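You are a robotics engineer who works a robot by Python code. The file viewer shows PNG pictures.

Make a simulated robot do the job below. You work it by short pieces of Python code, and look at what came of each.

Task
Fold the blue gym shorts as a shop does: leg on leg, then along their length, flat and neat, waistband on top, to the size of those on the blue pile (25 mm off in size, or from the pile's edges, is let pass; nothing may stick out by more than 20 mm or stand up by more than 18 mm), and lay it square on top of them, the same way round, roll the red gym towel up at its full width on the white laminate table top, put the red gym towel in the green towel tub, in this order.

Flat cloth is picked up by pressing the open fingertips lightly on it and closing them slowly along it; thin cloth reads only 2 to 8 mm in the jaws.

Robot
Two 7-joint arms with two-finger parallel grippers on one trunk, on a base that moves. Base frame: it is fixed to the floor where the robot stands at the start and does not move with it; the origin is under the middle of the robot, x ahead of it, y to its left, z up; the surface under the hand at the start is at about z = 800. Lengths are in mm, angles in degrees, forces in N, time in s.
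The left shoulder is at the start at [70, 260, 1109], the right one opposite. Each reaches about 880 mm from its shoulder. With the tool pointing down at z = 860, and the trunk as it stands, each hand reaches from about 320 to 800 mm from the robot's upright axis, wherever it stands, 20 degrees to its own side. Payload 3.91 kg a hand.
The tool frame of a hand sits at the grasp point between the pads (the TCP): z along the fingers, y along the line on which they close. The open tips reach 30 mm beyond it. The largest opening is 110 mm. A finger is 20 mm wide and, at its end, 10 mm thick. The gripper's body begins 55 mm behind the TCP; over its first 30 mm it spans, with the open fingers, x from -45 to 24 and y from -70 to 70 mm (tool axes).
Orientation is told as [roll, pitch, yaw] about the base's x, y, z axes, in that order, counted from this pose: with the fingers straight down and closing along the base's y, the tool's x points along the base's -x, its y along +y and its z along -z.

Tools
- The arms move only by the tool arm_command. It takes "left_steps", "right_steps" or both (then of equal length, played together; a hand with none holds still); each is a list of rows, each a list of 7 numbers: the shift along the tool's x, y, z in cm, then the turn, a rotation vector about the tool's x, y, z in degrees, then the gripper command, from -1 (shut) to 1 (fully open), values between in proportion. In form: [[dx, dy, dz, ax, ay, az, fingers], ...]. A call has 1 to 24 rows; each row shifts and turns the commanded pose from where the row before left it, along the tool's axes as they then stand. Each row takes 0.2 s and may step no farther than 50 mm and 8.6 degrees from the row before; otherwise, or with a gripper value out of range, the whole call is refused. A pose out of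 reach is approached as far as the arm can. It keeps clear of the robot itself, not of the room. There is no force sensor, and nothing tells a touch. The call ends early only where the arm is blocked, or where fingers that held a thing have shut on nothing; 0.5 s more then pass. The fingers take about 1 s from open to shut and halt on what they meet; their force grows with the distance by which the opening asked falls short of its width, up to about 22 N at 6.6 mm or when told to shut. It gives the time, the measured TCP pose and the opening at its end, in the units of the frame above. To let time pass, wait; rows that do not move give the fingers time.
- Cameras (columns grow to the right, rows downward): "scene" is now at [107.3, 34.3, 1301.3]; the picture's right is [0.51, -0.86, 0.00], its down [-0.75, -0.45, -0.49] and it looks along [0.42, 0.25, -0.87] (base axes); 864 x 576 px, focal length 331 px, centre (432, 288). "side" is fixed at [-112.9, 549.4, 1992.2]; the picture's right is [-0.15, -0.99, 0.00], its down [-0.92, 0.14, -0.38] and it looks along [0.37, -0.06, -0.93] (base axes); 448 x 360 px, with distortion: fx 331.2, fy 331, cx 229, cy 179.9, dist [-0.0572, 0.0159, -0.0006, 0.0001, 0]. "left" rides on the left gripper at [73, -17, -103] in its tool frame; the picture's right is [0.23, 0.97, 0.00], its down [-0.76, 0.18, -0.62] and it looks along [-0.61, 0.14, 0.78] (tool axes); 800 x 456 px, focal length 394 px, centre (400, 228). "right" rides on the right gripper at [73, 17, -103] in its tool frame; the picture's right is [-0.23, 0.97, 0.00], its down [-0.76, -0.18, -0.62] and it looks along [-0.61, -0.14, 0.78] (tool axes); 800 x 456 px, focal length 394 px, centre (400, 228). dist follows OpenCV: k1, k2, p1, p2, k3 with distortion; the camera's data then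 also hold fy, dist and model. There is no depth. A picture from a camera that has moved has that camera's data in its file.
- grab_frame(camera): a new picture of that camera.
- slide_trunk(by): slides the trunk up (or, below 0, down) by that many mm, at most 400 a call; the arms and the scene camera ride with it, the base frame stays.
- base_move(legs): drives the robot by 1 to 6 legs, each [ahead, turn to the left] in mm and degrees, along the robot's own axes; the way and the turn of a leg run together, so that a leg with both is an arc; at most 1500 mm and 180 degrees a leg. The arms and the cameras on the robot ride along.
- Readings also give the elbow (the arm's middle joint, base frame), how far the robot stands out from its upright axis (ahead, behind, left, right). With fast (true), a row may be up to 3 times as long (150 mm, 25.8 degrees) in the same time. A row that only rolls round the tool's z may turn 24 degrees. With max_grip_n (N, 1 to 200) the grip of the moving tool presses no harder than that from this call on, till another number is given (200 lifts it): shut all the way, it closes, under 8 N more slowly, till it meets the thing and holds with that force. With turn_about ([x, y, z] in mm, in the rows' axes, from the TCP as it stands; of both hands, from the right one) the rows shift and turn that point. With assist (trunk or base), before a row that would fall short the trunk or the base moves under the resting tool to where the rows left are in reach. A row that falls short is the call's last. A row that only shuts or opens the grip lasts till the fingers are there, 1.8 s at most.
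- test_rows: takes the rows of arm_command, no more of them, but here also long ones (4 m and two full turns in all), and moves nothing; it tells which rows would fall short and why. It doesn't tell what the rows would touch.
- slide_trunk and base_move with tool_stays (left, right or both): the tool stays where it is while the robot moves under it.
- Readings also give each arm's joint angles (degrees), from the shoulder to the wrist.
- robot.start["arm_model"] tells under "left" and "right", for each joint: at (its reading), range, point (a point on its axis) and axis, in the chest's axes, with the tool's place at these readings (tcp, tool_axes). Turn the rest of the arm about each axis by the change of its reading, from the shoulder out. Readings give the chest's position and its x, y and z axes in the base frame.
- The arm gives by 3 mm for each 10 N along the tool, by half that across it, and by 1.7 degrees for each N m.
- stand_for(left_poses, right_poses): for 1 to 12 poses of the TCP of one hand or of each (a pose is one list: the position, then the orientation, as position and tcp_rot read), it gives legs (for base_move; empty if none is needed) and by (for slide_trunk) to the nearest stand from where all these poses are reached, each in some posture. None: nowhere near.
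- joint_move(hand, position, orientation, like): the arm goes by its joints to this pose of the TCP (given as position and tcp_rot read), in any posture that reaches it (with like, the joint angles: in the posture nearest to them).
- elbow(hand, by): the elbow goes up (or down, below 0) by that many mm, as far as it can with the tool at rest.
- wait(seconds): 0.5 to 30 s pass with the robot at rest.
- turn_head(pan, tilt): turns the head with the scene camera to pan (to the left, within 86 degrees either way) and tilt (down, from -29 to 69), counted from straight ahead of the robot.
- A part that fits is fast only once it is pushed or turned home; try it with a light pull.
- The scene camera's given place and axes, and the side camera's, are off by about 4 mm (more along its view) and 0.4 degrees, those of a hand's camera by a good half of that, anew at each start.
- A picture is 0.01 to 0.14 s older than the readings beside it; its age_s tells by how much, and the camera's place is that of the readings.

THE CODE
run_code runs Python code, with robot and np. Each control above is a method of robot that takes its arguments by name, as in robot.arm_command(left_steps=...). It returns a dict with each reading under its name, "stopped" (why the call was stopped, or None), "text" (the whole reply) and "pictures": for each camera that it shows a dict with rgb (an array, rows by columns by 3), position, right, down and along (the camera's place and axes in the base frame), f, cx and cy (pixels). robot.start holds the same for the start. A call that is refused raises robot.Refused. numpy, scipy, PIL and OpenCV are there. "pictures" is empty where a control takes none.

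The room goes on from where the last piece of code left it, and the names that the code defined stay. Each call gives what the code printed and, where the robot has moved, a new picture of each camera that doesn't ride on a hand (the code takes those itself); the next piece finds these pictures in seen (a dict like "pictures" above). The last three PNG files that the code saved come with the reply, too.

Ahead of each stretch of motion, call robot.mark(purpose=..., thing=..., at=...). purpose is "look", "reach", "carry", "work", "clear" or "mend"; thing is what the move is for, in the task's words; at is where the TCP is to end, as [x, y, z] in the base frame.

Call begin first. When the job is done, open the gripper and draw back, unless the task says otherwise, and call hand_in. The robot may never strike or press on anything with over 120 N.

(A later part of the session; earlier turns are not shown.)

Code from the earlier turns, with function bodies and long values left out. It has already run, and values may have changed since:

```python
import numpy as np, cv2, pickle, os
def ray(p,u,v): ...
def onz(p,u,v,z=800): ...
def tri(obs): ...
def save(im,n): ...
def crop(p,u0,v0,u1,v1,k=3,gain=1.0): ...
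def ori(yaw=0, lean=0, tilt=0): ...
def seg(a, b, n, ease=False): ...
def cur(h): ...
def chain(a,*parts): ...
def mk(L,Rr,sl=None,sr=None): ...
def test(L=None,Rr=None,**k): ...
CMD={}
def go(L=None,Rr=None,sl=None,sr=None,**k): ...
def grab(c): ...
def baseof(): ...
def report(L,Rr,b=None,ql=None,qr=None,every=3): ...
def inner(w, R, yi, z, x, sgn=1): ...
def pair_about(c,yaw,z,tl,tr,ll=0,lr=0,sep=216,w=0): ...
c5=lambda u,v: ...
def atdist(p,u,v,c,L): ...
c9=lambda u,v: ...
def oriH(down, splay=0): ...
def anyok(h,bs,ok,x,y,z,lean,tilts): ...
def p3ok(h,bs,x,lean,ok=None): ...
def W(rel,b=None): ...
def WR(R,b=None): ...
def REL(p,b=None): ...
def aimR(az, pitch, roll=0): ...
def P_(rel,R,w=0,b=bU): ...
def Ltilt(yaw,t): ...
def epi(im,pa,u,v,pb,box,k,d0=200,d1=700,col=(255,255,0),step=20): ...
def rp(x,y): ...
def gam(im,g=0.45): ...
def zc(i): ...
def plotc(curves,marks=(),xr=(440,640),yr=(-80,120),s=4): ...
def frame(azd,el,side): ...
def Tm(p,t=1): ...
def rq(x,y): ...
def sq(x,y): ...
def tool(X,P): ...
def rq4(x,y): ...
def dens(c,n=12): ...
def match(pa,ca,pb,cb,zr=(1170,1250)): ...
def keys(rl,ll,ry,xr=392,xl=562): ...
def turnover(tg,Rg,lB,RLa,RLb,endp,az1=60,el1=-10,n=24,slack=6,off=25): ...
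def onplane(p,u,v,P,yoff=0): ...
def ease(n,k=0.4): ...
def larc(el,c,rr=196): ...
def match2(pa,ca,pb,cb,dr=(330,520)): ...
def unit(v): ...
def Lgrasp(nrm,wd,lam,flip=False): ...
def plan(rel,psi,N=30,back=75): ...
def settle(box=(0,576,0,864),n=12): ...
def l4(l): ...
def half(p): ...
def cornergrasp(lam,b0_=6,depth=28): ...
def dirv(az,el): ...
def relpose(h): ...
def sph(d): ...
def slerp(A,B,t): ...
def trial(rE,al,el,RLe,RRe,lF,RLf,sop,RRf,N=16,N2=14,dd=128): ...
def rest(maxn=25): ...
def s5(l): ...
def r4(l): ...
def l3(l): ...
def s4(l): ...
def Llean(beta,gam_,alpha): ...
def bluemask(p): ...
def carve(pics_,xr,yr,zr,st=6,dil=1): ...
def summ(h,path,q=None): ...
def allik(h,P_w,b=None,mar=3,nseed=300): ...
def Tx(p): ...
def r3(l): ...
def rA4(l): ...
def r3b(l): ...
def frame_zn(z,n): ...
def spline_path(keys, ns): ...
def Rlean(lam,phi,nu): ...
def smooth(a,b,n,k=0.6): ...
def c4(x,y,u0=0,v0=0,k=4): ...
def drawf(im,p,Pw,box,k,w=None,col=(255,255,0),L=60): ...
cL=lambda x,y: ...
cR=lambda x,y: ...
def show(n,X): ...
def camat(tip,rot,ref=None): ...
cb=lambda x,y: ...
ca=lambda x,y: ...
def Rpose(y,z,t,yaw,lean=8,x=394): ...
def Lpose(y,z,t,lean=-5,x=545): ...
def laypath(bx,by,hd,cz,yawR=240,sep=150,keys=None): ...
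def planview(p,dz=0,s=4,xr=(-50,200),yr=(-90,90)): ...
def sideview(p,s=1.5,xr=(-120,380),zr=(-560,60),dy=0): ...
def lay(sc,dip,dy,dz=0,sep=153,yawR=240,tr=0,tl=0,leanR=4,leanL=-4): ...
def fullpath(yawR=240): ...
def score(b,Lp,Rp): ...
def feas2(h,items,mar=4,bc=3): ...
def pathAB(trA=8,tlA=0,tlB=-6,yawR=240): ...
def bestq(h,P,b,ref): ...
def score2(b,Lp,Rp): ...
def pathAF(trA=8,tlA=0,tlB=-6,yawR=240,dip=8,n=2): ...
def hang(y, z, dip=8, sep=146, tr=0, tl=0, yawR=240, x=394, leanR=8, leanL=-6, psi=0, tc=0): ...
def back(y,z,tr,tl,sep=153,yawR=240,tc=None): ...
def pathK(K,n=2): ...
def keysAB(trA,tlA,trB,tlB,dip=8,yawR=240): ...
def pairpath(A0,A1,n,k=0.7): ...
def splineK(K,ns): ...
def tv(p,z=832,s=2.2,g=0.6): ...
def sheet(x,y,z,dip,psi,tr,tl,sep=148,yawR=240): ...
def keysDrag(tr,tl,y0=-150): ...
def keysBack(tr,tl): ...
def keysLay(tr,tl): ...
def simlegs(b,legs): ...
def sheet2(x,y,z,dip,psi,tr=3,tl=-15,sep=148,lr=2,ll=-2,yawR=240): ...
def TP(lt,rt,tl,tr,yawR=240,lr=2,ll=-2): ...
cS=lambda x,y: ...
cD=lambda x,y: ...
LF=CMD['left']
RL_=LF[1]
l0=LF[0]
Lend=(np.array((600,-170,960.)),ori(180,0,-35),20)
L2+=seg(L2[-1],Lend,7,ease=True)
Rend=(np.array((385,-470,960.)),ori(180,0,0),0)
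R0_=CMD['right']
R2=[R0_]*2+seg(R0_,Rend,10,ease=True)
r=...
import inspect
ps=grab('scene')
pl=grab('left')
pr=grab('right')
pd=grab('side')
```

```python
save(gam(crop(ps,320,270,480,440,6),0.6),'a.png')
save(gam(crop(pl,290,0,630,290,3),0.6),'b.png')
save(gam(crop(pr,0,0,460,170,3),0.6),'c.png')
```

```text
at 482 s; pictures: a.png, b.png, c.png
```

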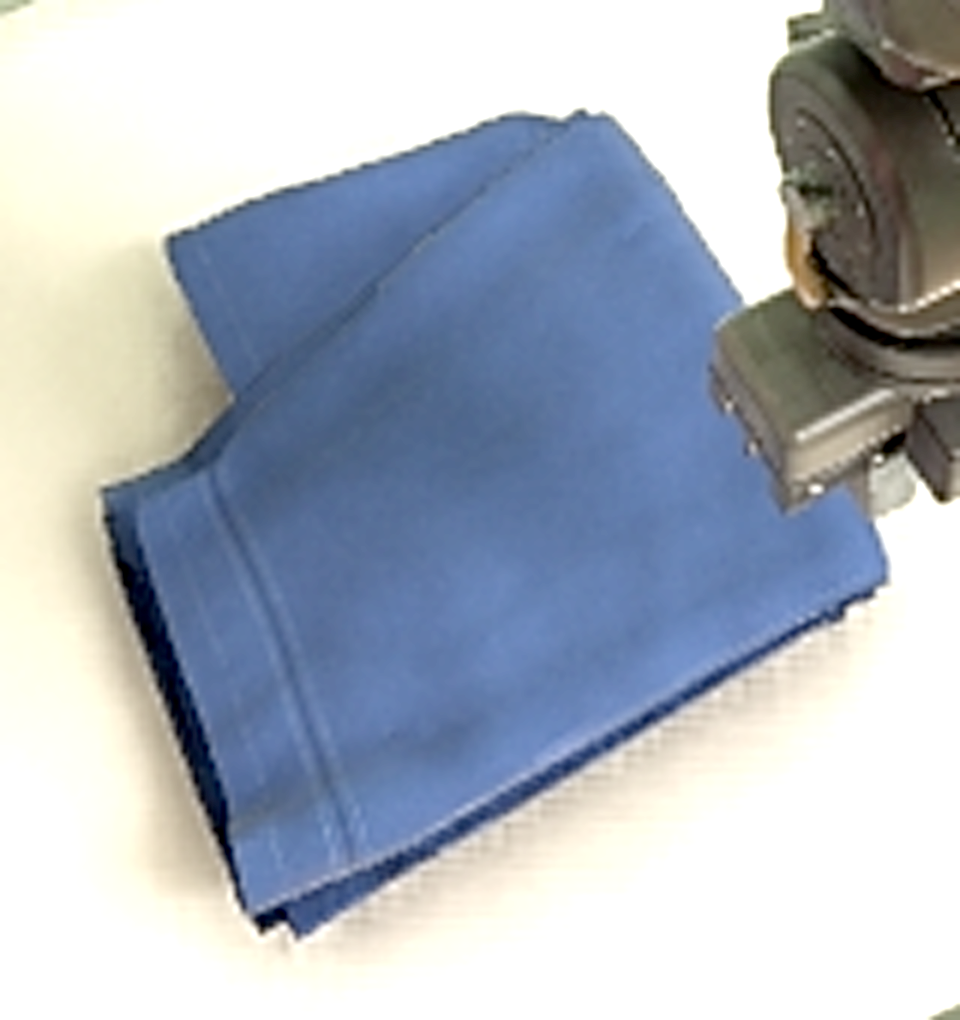

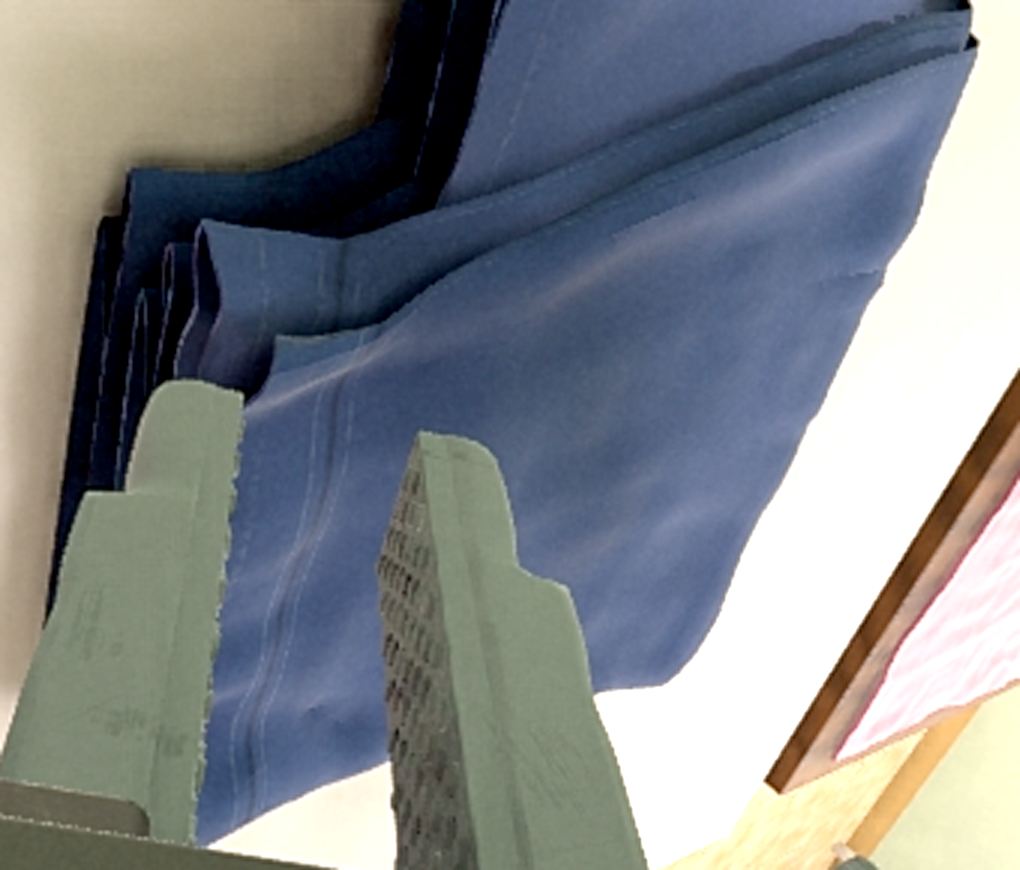

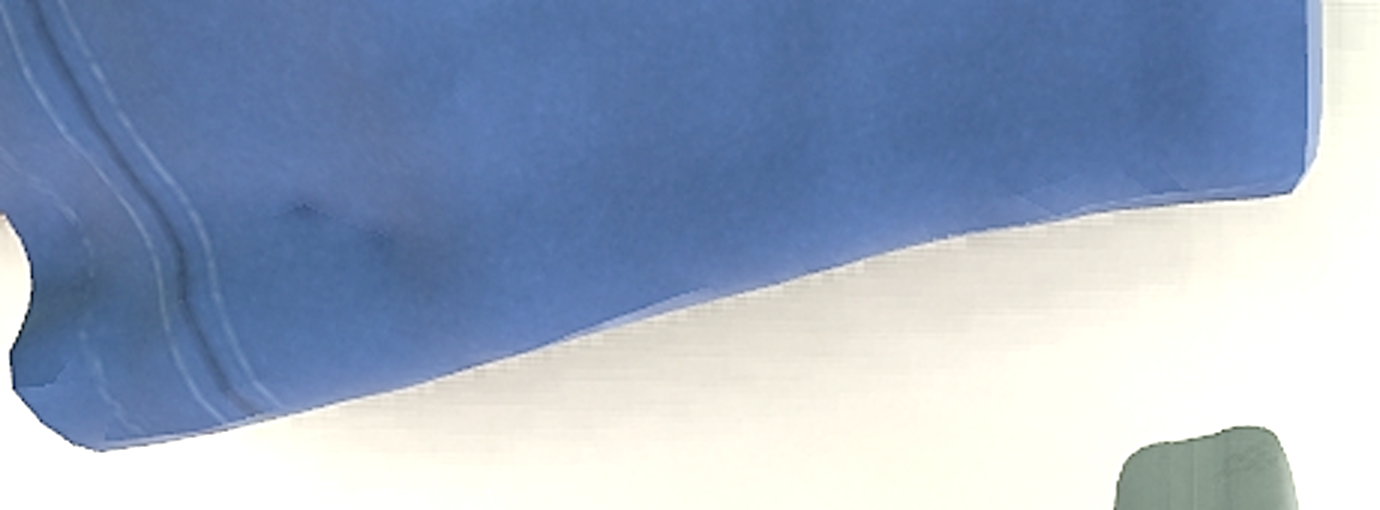

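```python
sR=np.array([(20,0),(60,70),(110,140),(160,210),(183,280),(190,340),(215,385),(245,412)])/3.
sL=np.array([(372,345),(345,385),(333,440),(320,500),(290,580),(270,650),(255,720),(248,810)])/3.+[290,0]
sS=np.array([(215,465),(225,510),(260,570),(290,650),(305,720),(330,790),(348,850)])/6.+[320,270]
for nm,(a,ca,b,cb,dr) in {'R-L':(pr,sR,pl,sL,(250,420)),'R-S':(pr,sR,ps,sS,(250,420)),'L-S':(pl,sL,ps,sS,(230,450))}.items():
    print(nm)
    for X,D in match2(a,ca,b,cb,dr): print(X.round(1),round(D,2))
# small dimple
print('dimple',tri([(pr,303/3,208/3),(pl,290+318/3,707/3)]))
save(np.hstack([tv(ps,842)]),'a.png')
```

```text
R-L
[ 472.1 -268.4  842.9] 0.69
[ 460.6 -267.1  844. ] 0.09
[ 447.9 -267.   844.5] 0.53
[ 434.4 -267.   845.1] 0.89
[ 421.9 -265.3  849.8] 0.08
[ 411.8 -262.8  855.7] 0.15
[ 402.5 -262.4  857.6] 3.11
[ 395.7 -263.7  857. ] 7.26
R-S
[ 471.7 -274.3  849.6] 0.07
[ 460.5 -271.7  849.2] 0.11
[ 448.  -269.   846.7] 0.34
[ 434.6 -268.7  846.9] 0.24
[ 422.2 -267.3  852. ] 0.33
[ 412.6 -267.1  860.1] 0.03
[ 403.3 -265.7  861. ] 0.21
[ 396.  -265.1  858.5] 0.08
L-S
[ 557.5 -276.7  843.4] 0.16
[ 543.8 -275.7  838.1] 0.28
[ 527.4 -276.3  838.2] 0.19
[ 508.2 -276.9  838.3] 0.04
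[ 479.7 -274.8  836.4] 0.07
[ 456.8 -270.5  840.1] 0.03
[ 431.7 -268.4  843.5] 0.13
[ 401.7 -265.8  853.7] 0.26
dimple (array([ 428.3, -294.3,  842.9]), [0.4, 0.4])
at 482 s; pictures: a.png
```

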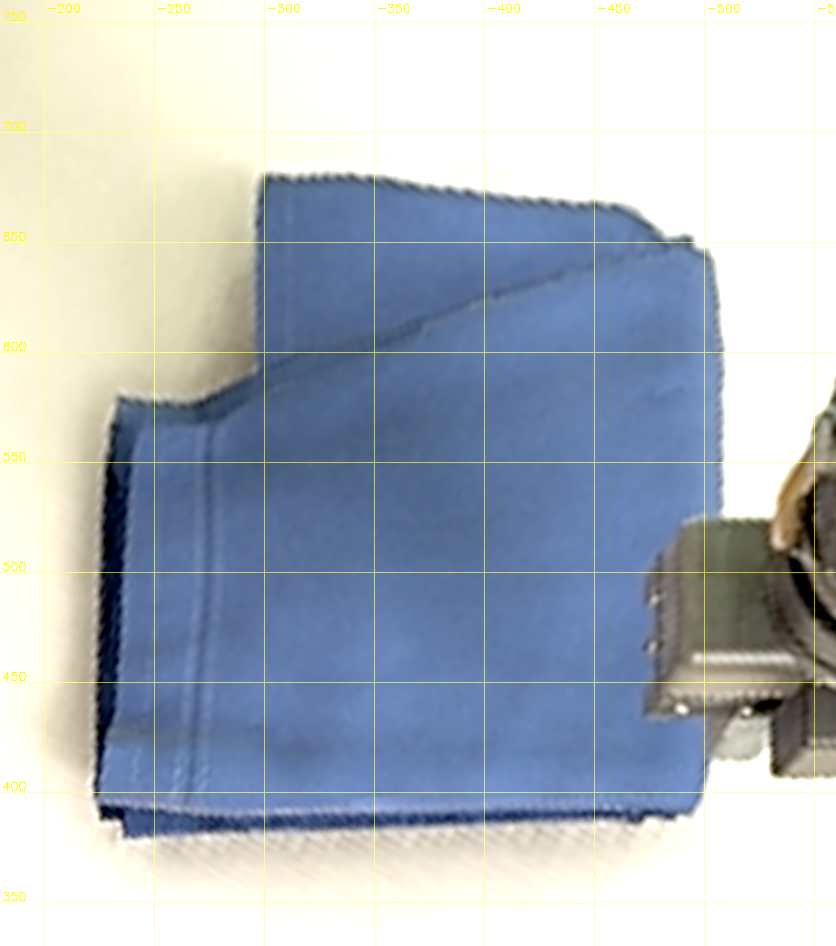

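```python
def bluemask(p):
    im=p['rgb'].astype(int); return ((im[...,2]-im[...,0])>14)&((im[...,2]-im[...,1])>8)
mL=bluemask(pl); mS=bluemask(ps); mR=bluemask(pr)
# fold silhouette in L: rightmost blue pixel per row
for v in range(20,228,14):
    us=np.where(mL[v,480:640])[0]+480
    u=us.max()+1
    o,d=ray(pl,u,v+0.5)
    out=[]
    for ye in (-497,-507):
        # circle r=11 : centre y=ye+11
        r=11; yc=ye+r
        t=(yc-o[1])/d[1]; zc_line=o[2]+t*d[2]; cosang=abs(d[1])/np.hypot(d[1],d[2])
        zc=zc_line-r/cosang
        out.append((round(o[0]+t*d[0]),round(zc+r,1)))
    print(v,u,out)
eL=np.array([(385,322),(440,275),(540,228),(640,190),(750,145),(860,95),(970,47)])/3.+[290,0]
eS=np.array([(215,450),(245,385),(330,310),(420,240),(500,175),(580,120),(605,112)])/6.+[320,270]
for X,D in match2(pl,eL,ps,eS,(230,520)): print('seam',X.round(1),round(D,2))
# fold edge in R
for v in range(0,64,8):
    u=np.where(mR[v,300:500])[0].max()+301
    print('R edge',onz(pr,u,v+.5,840).round(1))
for u in range(20,440,40):
    v=np.where(mR[:170,u])[0].max()+1
    print('R near',onz(pr,u+.5,v,845).round(1),onz(pr,u+.5,v,855).round(1))
```

```text
20 614 [(641, np.float64(846.0)), (640, np.float64(840.8))]
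34 608 [(629, np.float64(847.1)), (628, np.float64(841.9))]
48 603 [(617, np.float64(849.1)), (615, np.float64(844.0))]
62 597 [(604, np.float64(850.3)), (602, np.float64(845.2))]
76 593 [(591, np.float64(853.4)), (589, np.float64(848.4))]
90 584 [(576, np.float64(851.8)), (574, np.float64(846.7))]
104 577 [(562, np.float64(852.0)), (559, np.float64(847.0))]
118 571 [(547, np.float64(853.3)), (543, np.float64(848.3))]
132 564 [(530, np.float64(853.7)), (527, np.float64(848.6))]
146 556 [(513, np.float64(852.9)), (509, np.float64(847.9))]
160 550 [(496, np.float64(854.3)), (491, np.float64(849.3))]
174 541 [(475, np.float64(852.4)), (471, np.float64(847.4))]
188 535 [(456, np.float64(853.9)), (451, np.float64(848.9))]
202 530 [(437, np.float64(856.7)), (432, np.float64(851.7))]
216 522 [(415, np.float64(855.9)), (408, np.float64(850.9))]
seam [ 565.2 -276.1  846.5] 2.98
seam [ 577.7 -288.4  848.2] 0.15
seam [ 592.  -310.8  854.8] 0.53
seam [ 601.8 -343.4  854.6] 0.37
seam [ 614.  -383.6  853.3] 0.22
seam [ 628.9 -427.1  851.7] 0.36
seam [ 644.2 -484.8  845.2] 0.26
R edge [ 416.6 -502.6  840. ]
R edge [ 412.5 -502.5  840. ]
R edge [ 408.5 -501.8  840. ]
R edge [ 404.4 -501.1  840. ]
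R edge [ 400.2 -500.4  840. ]
R edge [ 396.  -499.1  840. ]
R edge [ 391.8 -497.8  840. ]
R edge [ 387.7 -495.2  840. ]
R near [ 396.6 -206.5  845. ] [ 399.  -217.9  855. ]
R near [ 390.3 -233.3  845. ] [ 393.  -243.7  855. ]
R near [ 389.8 -264.8  845. ] [ 392.5 -273.9  855. ]
R near [ 389.3 -295.3  845. ] [ 392.1 -303.1  855. ]
R near [ 390.7 -326.   845. ] [ 393.4 -332.6  855. ]
R near [ 391.4 -355.2  845. ] [ 394.1 -360.6  855. ]
R near [ 392.2 -383.4  845. ] [ 394.8 -387.7  855. ]
R near [ 392.8 -410.6  845. ] [ 395.4 -413.8  855. ]
R near [ 391.2 -436.1  845. ] [ 393.9 -438.3  855. ]
R near [ 389.6 -461.1  845. ] [ 392.4 -462.2  855. ]
R near [ 385.8 -485.1  845. ] [ 388.7 -485.2  855. ]
at 482 s; pictures: none, as the robot has not moved
```

```python
Rv=ori(180,0,0)
a=CMD['right']; print(a[0],a[2])
Rr=chain(a,((np.array([402,-452,880.]),Rv,0),3),((np.array([404,-450,848.]),Rv,0),2),((np.array([404,-450,837.]),Rv,0),2))
b=baseof(); print(b)
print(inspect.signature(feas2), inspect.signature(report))
for tip in [(404,-450,837),(404,-460,837),(400,-350,870),(400,-250,833),(400,-285,833),(400,-250,900),(590,-330,840),(610,-400,840)]:
    for Rn,RR in (('v',Rv),('t10',ori(180,0,10)),('y150',ori(150,0,0)),('y210',ori(210,0,0))):
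        try: print(tip,Rn,feas2('right',[(np.array(tip,float),RR,b)]))
        except Exception as e: print(e); break
```

```text
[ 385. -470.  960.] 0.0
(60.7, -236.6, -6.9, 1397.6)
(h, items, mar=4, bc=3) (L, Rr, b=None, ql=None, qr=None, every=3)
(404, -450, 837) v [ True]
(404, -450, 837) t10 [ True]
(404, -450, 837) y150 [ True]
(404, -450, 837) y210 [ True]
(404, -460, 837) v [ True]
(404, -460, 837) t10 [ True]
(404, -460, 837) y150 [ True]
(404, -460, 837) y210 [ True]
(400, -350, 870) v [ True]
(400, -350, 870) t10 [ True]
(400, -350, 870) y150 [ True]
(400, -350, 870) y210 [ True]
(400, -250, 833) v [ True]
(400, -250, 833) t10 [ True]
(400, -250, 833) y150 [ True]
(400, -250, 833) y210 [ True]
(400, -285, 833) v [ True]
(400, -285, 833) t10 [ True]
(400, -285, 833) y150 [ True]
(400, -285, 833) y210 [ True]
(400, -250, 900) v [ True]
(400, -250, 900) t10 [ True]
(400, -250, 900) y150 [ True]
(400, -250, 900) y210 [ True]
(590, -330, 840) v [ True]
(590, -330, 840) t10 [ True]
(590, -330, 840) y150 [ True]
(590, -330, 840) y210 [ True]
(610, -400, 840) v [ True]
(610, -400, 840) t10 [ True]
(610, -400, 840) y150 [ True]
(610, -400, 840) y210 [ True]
at 482 s; pictures: none, as the robot has not moved
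```

```python
test(None,Rr)
robot.mark(purpose='reach',thing='blue gym shorts',at=[404,-450,867])
r=go(None,Rr,sr=cur('right'))
pr0,pl0,ps0=pr,pl,ps
pr=grab('right'); pl=grab('left'); ps=grab('scene')
save(gam(pr['rgb'],0.7),'r.png'); save(gam(crop(pl,290,0,630,290,3),0.6),'b.png')
```

```text
right_steps 7 max mm 28.3 max deg 0.2
every row is in reach
right tip - aim [-0.2  0.2 -0.6]
t 484.1 stopped None base [60.7, -236.6, -6.9] chest z 1398.9
  left tip [ 600.  -170.5  960.1] rot [35.0, 0.1, 179.7] w 19.8 q [84.2, 33.1, -124.3, 93.7, -20.9, 7.3, -23.6]
  right tip [ 403.8 -449.8  836.4] rot [0.0, 0.0, -180.0] w 0.0 q [70.1, 21.0, -122.8, 104.0, -54.4, -27.2, -17.2]
at 484 s; pictures: scene, side, r.png, b.png
```

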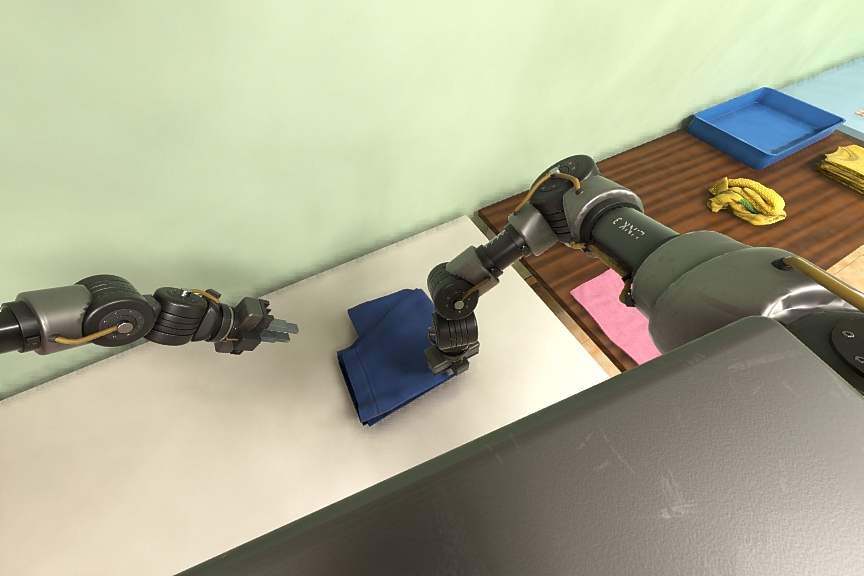

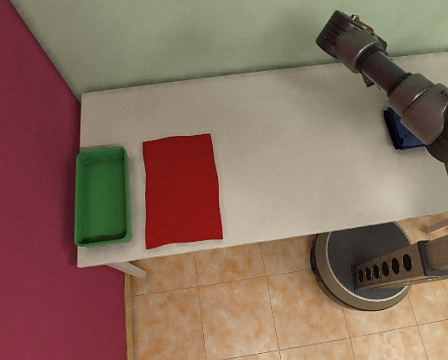

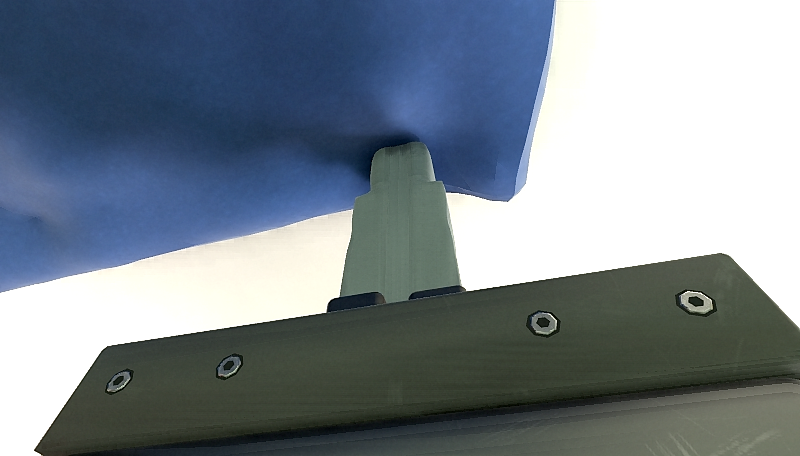

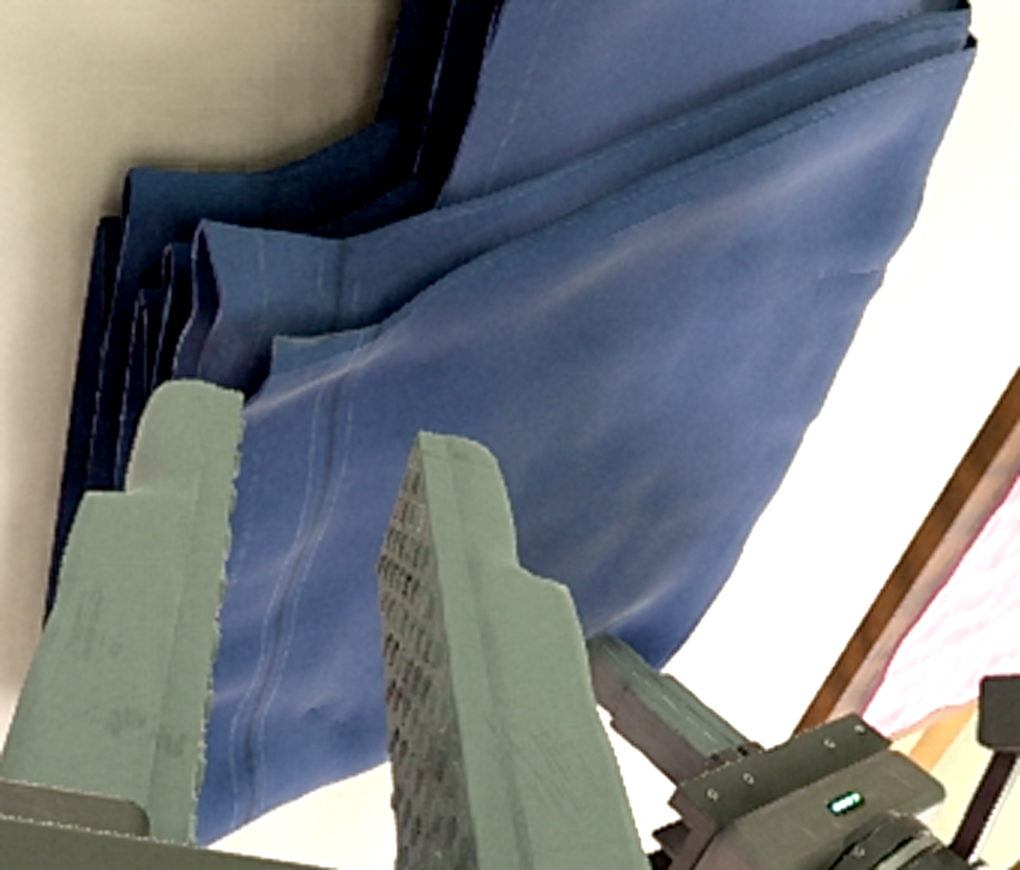

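```python
robot.mark(purpose='work',thing='blue gym shorts',at=[404,-459,864])
r=go(None,[(np.array([404,-450,833.5]),Rv,0)],sr=cur('right'))
pr=grab('right'); pl=grab('left')
save(gam(pr['rgb'],0.7),'r.png')
```

```text
right tip - aim [0.  0.2 1. ]
t 484.7 stopped None base [60.7, -236.6, -6.9] chest z 1399.0
  left tip [ 600.  -170.4  960.2] rot [35.0, 0.1, 179.7] w 19.8 q [84.2, 33.1, -124.3, 93.7, -20.9, 7.3, -23.6]
  right tip [ 404.  -449.8  834.5] rot [0.0, 0.0, 180.0] w 0.0 q [69.9, 21.0, -122.9, 103.6, -54.2, -27.2, -17.5]
at 485 s; pictures: scene, side, r.png
```

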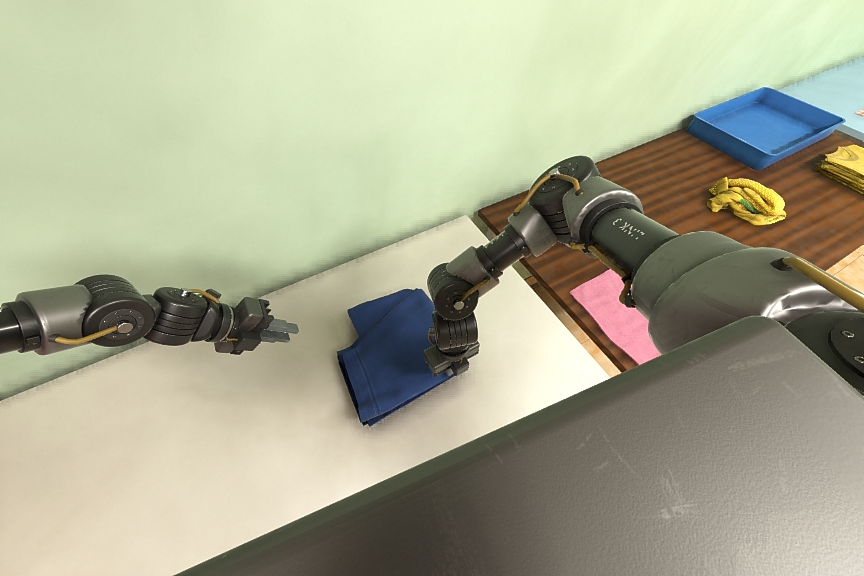

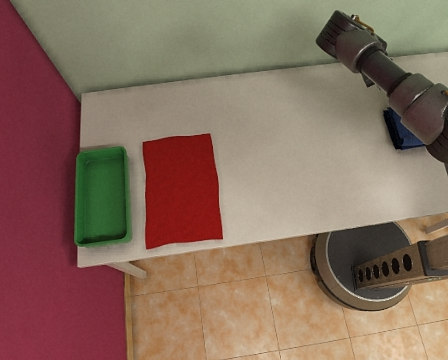

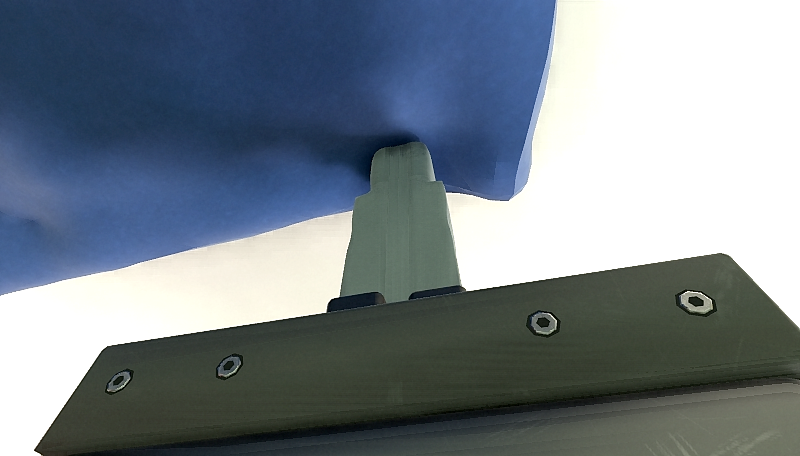

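```python
a=CMD['right']
r=go(None,seg(a,(a[0]+[0,-9,0.3],Rv,0),4),sr=a)
pr=grab('right'); pl=grab('left'); ps=grab('scene')
save(gam(pr['rgb'],0.7),'r.png'); save(gam(crop(pl,290,0,630,290,3),0.6),'b.png'); save(tv(ps,842),'a.png')
```

```text
right tip - aim [0.1 1.1 0.1]
t 485.9 stopped None base [60.7, -236.6, -6.9] chest z 1399.0
  left tip [ 599.9 -170.3  960.1] rot [35.0, 0.1, 179.7] w 19.8 q [84.2, 33.1, -124.3, 93.7, -20.9, 7.3, -23.6]
  right tip [ 404.1 -457.9  833.9] rot [-0.1, 0.0, -180.0] w 0.0 q [69.9, 22.2, -123.1, 103.8, -53.5, -27.2, -18.9]
at 486 s; pictures: scene, side, r.png, b.png, a.png
```

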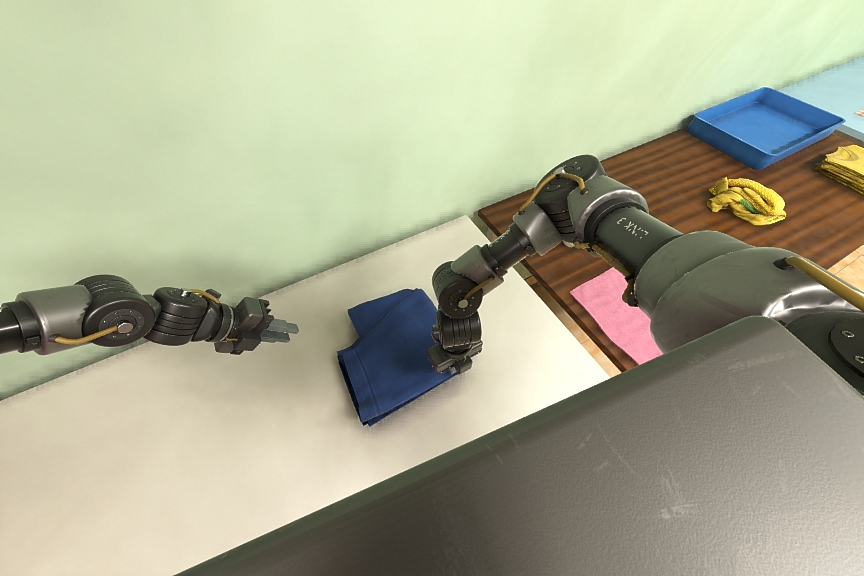

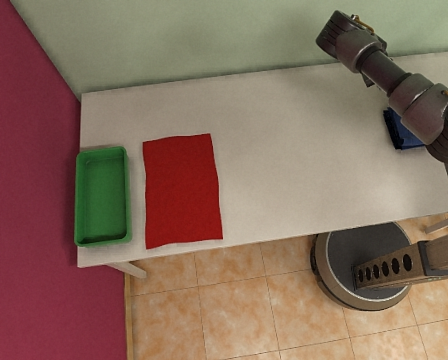

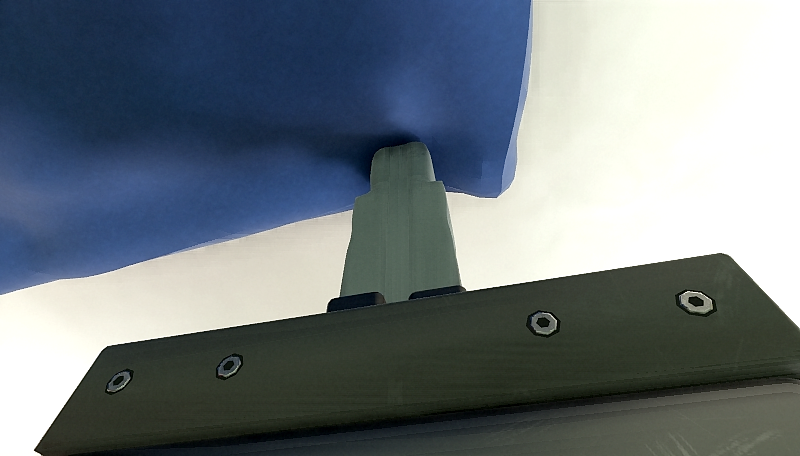

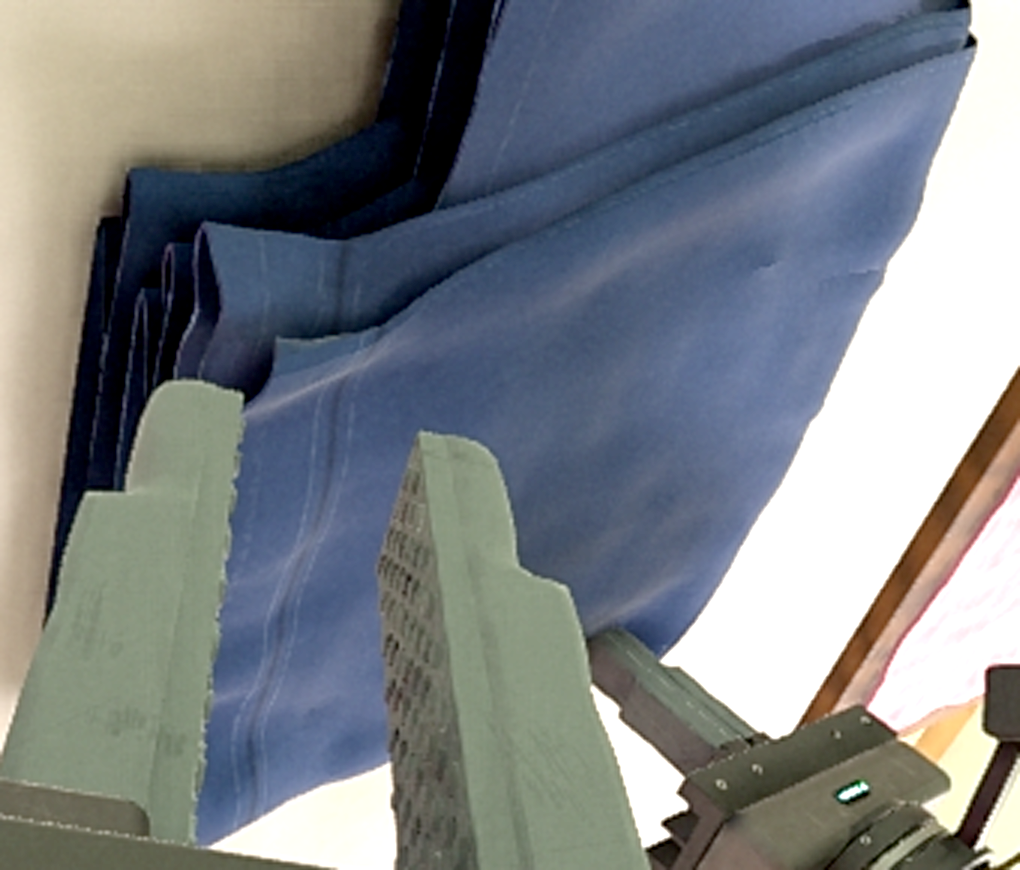

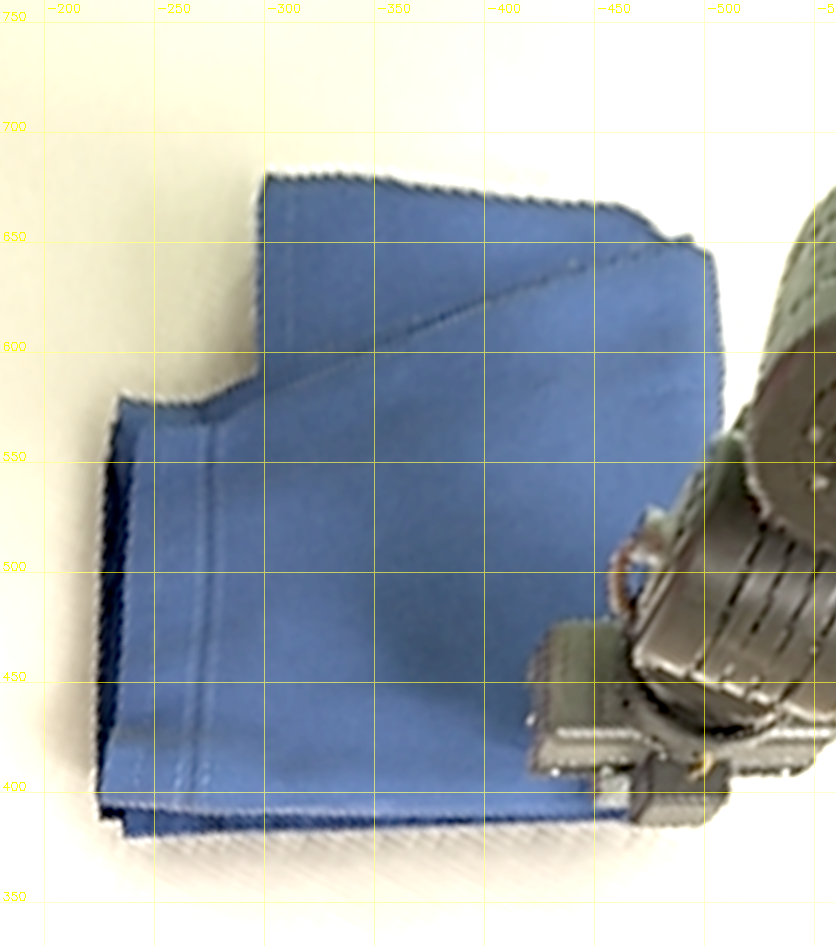

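```python
a=CMD['right']
r=go(None,seg(a,(a[0]+[0,-8,-0.3],Rv,0),4),sr=a)
pr=grab('right'); pl=grab('left'); ps=grab('scene')
save(gam(pr['rgb'],0.7),'r.png'); save(gam(crop(pl,290,0,630,290,3),0.6),'b.png'); save(tv(ps,842),'a.png')
```

```text
right tip - aim [-0.3  0.7  0. ]
t 487.1 stopped None base [60.7, -236.6, -6.9] chest z 1398.9
  left tip [ 600.  -170.5  960.2] rot [35.0, 0.1, 179.7] w 19.8 q [84.3, 33.1, -124.3, 93.7, -20.9, 7.3, -23.6]
  right tip [ 403.7 -466.3  833.5] rot [-0.1, 0.0, -180.0] w 0.0 q [70.0, 23.5, -123.2, 104.0, -53.0, -27.2, -20.1]
at 487 s; pictures: scene, side, r.png, b.png, a.png
```

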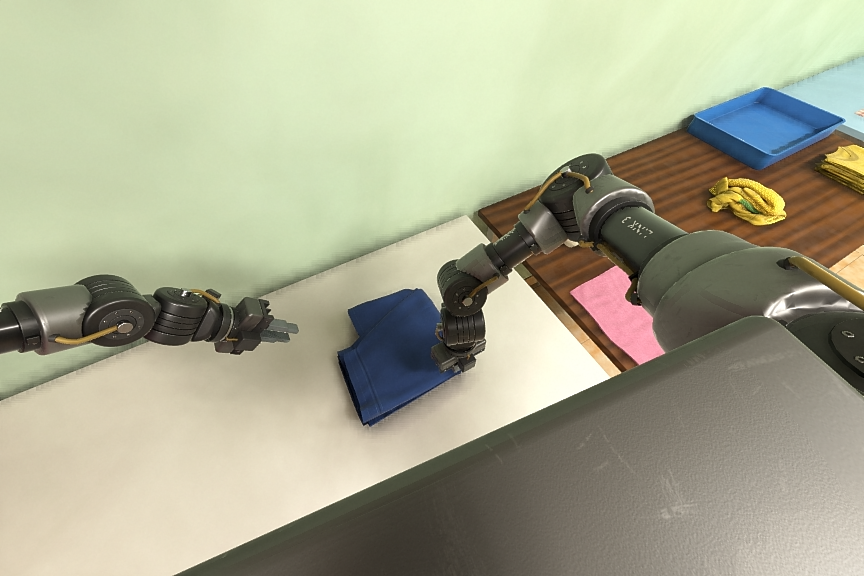

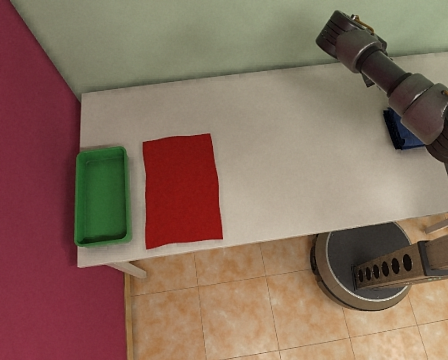

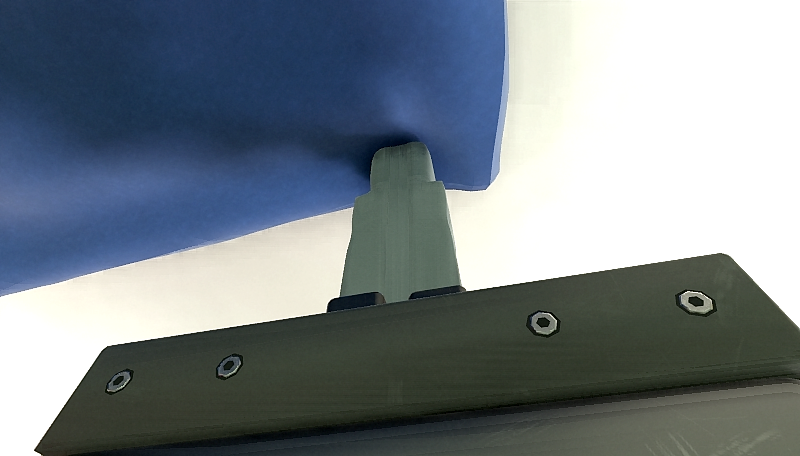

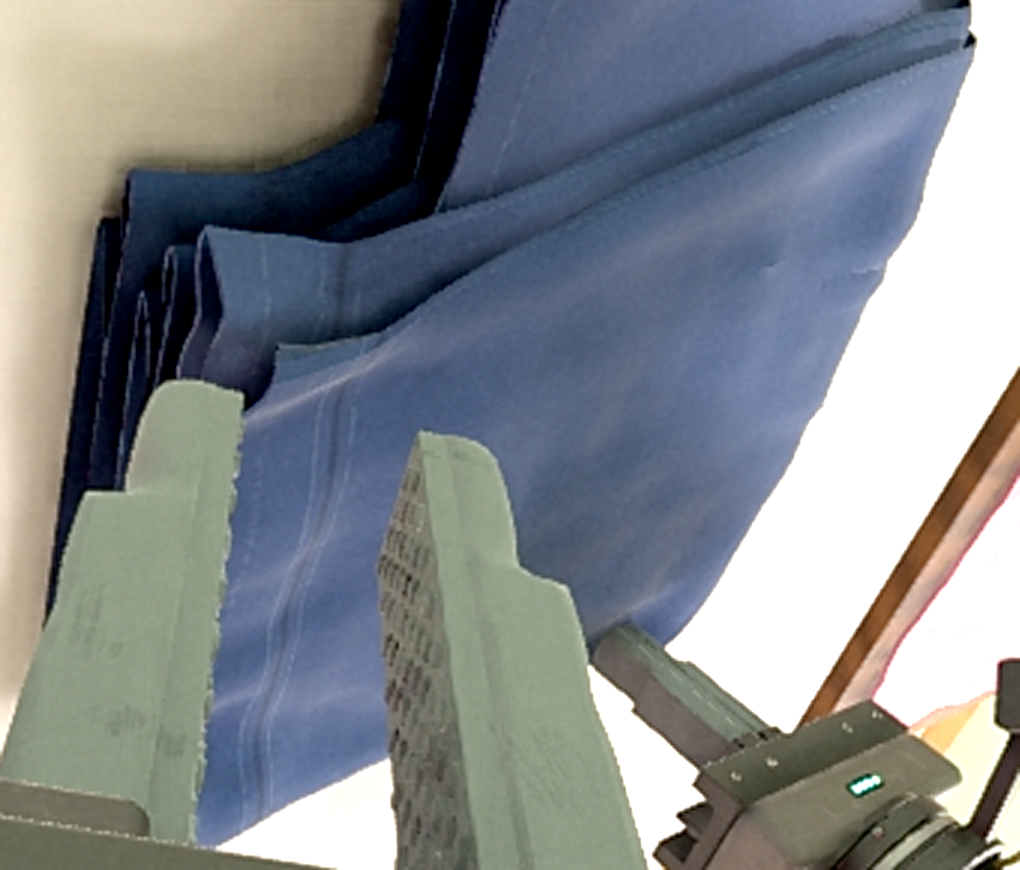

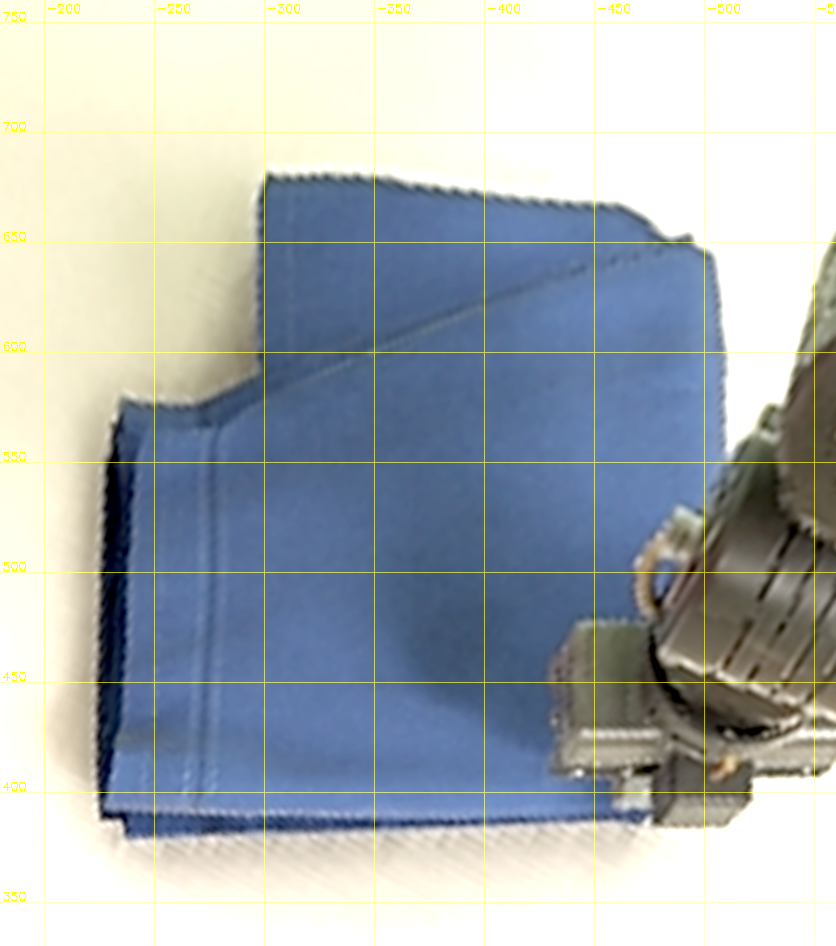

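```python
a=CMD['right']; al=CMD['left']; print(al[0],al[2])
P=lambda x,y,z,R,w:(np.array([x,y,z],float),R,w)
Rr=chain(a,(P(404,-466,850,Rv,0),1),(P(408,-445,878,Rv,4),1),(P(418,-300,890,Rv,14),4),(P(420,-262,880,Rv,14),1),(P(416,-251,860,Rv,14),1),(P(408,-251,846,Rv,14),2),(P(398,-251,833,Rv,14),2))
RL=ori(180,-15,-20)
L=seg(al,P(622,-335,890,RL,20),len(Rr),ease=True)
report(L,Rr,baseof(),every=2)
test(L,Rr)
```

```text
[ 600. -170.  960.] 20.0
0 [81, 33, -118, 93, -27, 7, -25] 0 [70, 24, -119, 107, -58, -28, -18] 0 pair 273 body 109 91
2 [77, 29, -111, 87, -35, 7, -27] 0 [74, 15, -119, 109, -63, -25, -5] 0 pair 194 body 101 76
4 [75, 22, -108, 78, -41, 10, -27] 0 [75, 3, -120, 103, -63, -21, 2] 0 pair 104 body 87 54
6 [74, 13, -108, 66, -46, 15, -29] 0 [73, -8, -118, 93, -65, -18, 4] 0 pair 57 body 71 33
8 [74, 3, -111, 51, -50, 22, -31] 0 [68, -8, -117, 88, -65, -21, 0] 0 pair 75 body 52 27
10 [73, -8, -121, 35, -48, 35, -31] 0 [65, -8, -117, 87, -66, -23, -1] 0 pair 90 body 31 25
11 [73, -12, -130, 31, -42, 42, -24] 0 [64, -8, -117, 86, -66, -24, -2] 0 pair 99 body 25 24
left_steps 12 max mm 19.4 max deg 2.2
right_steps 12 max mm 39.3 max deg 0.1
every row is in reach
at 487 s; pictures: scene, side
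```

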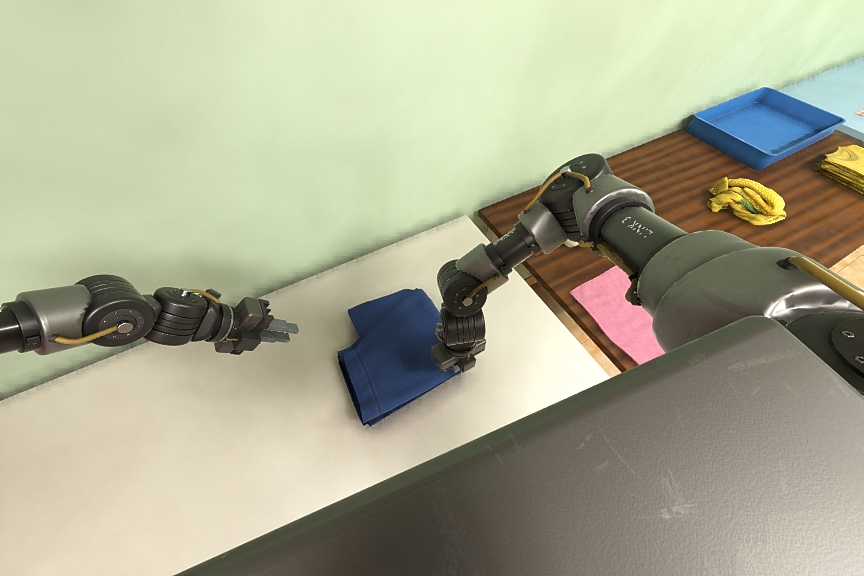

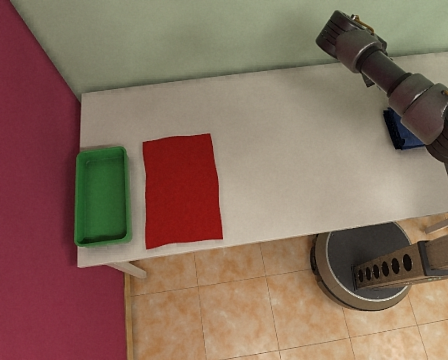

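```python
RL=ori(180,-10,-45)
L=seg(al,P(675,-170,890,RL,20),len(Rr),ease=True)
report(L,Rr,baseof(),every=4)
test(L,Rr)
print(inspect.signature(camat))
pl1=pl
robot.mark(purpose='work',thing='blue gym shorts',at=[398,-251,863])
r=go(L,Rr,sl=al,sr=a)
pr=grab('right'); pl=grab('left'); ps=grab('scene')
save(gam(pr['rgb'],0.7),'r.png'); save(gam(pl['rgb'],0.6),'b.png'); save(tv(ps,842),'a.png')
```

```text
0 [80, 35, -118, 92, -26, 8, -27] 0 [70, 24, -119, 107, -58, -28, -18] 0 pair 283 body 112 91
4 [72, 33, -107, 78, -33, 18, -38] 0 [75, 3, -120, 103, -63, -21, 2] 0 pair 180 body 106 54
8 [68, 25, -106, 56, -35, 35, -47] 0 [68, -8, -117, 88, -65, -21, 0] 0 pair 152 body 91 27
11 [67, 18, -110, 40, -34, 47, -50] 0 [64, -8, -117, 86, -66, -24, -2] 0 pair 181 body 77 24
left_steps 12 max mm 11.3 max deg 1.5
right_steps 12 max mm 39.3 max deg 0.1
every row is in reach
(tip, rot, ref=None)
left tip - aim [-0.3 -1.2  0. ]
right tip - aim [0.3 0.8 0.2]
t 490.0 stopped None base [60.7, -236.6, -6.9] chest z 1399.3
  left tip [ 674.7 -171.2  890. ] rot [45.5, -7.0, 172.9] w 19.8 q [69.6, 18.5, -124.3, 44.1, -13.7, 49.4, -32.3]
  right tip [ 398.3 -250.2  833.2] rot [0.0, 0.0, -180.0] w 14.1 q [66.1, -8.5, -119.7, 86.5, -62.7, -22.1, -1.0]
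at 491 s; pictures: scene, side, r.png, b.png, a.png
```

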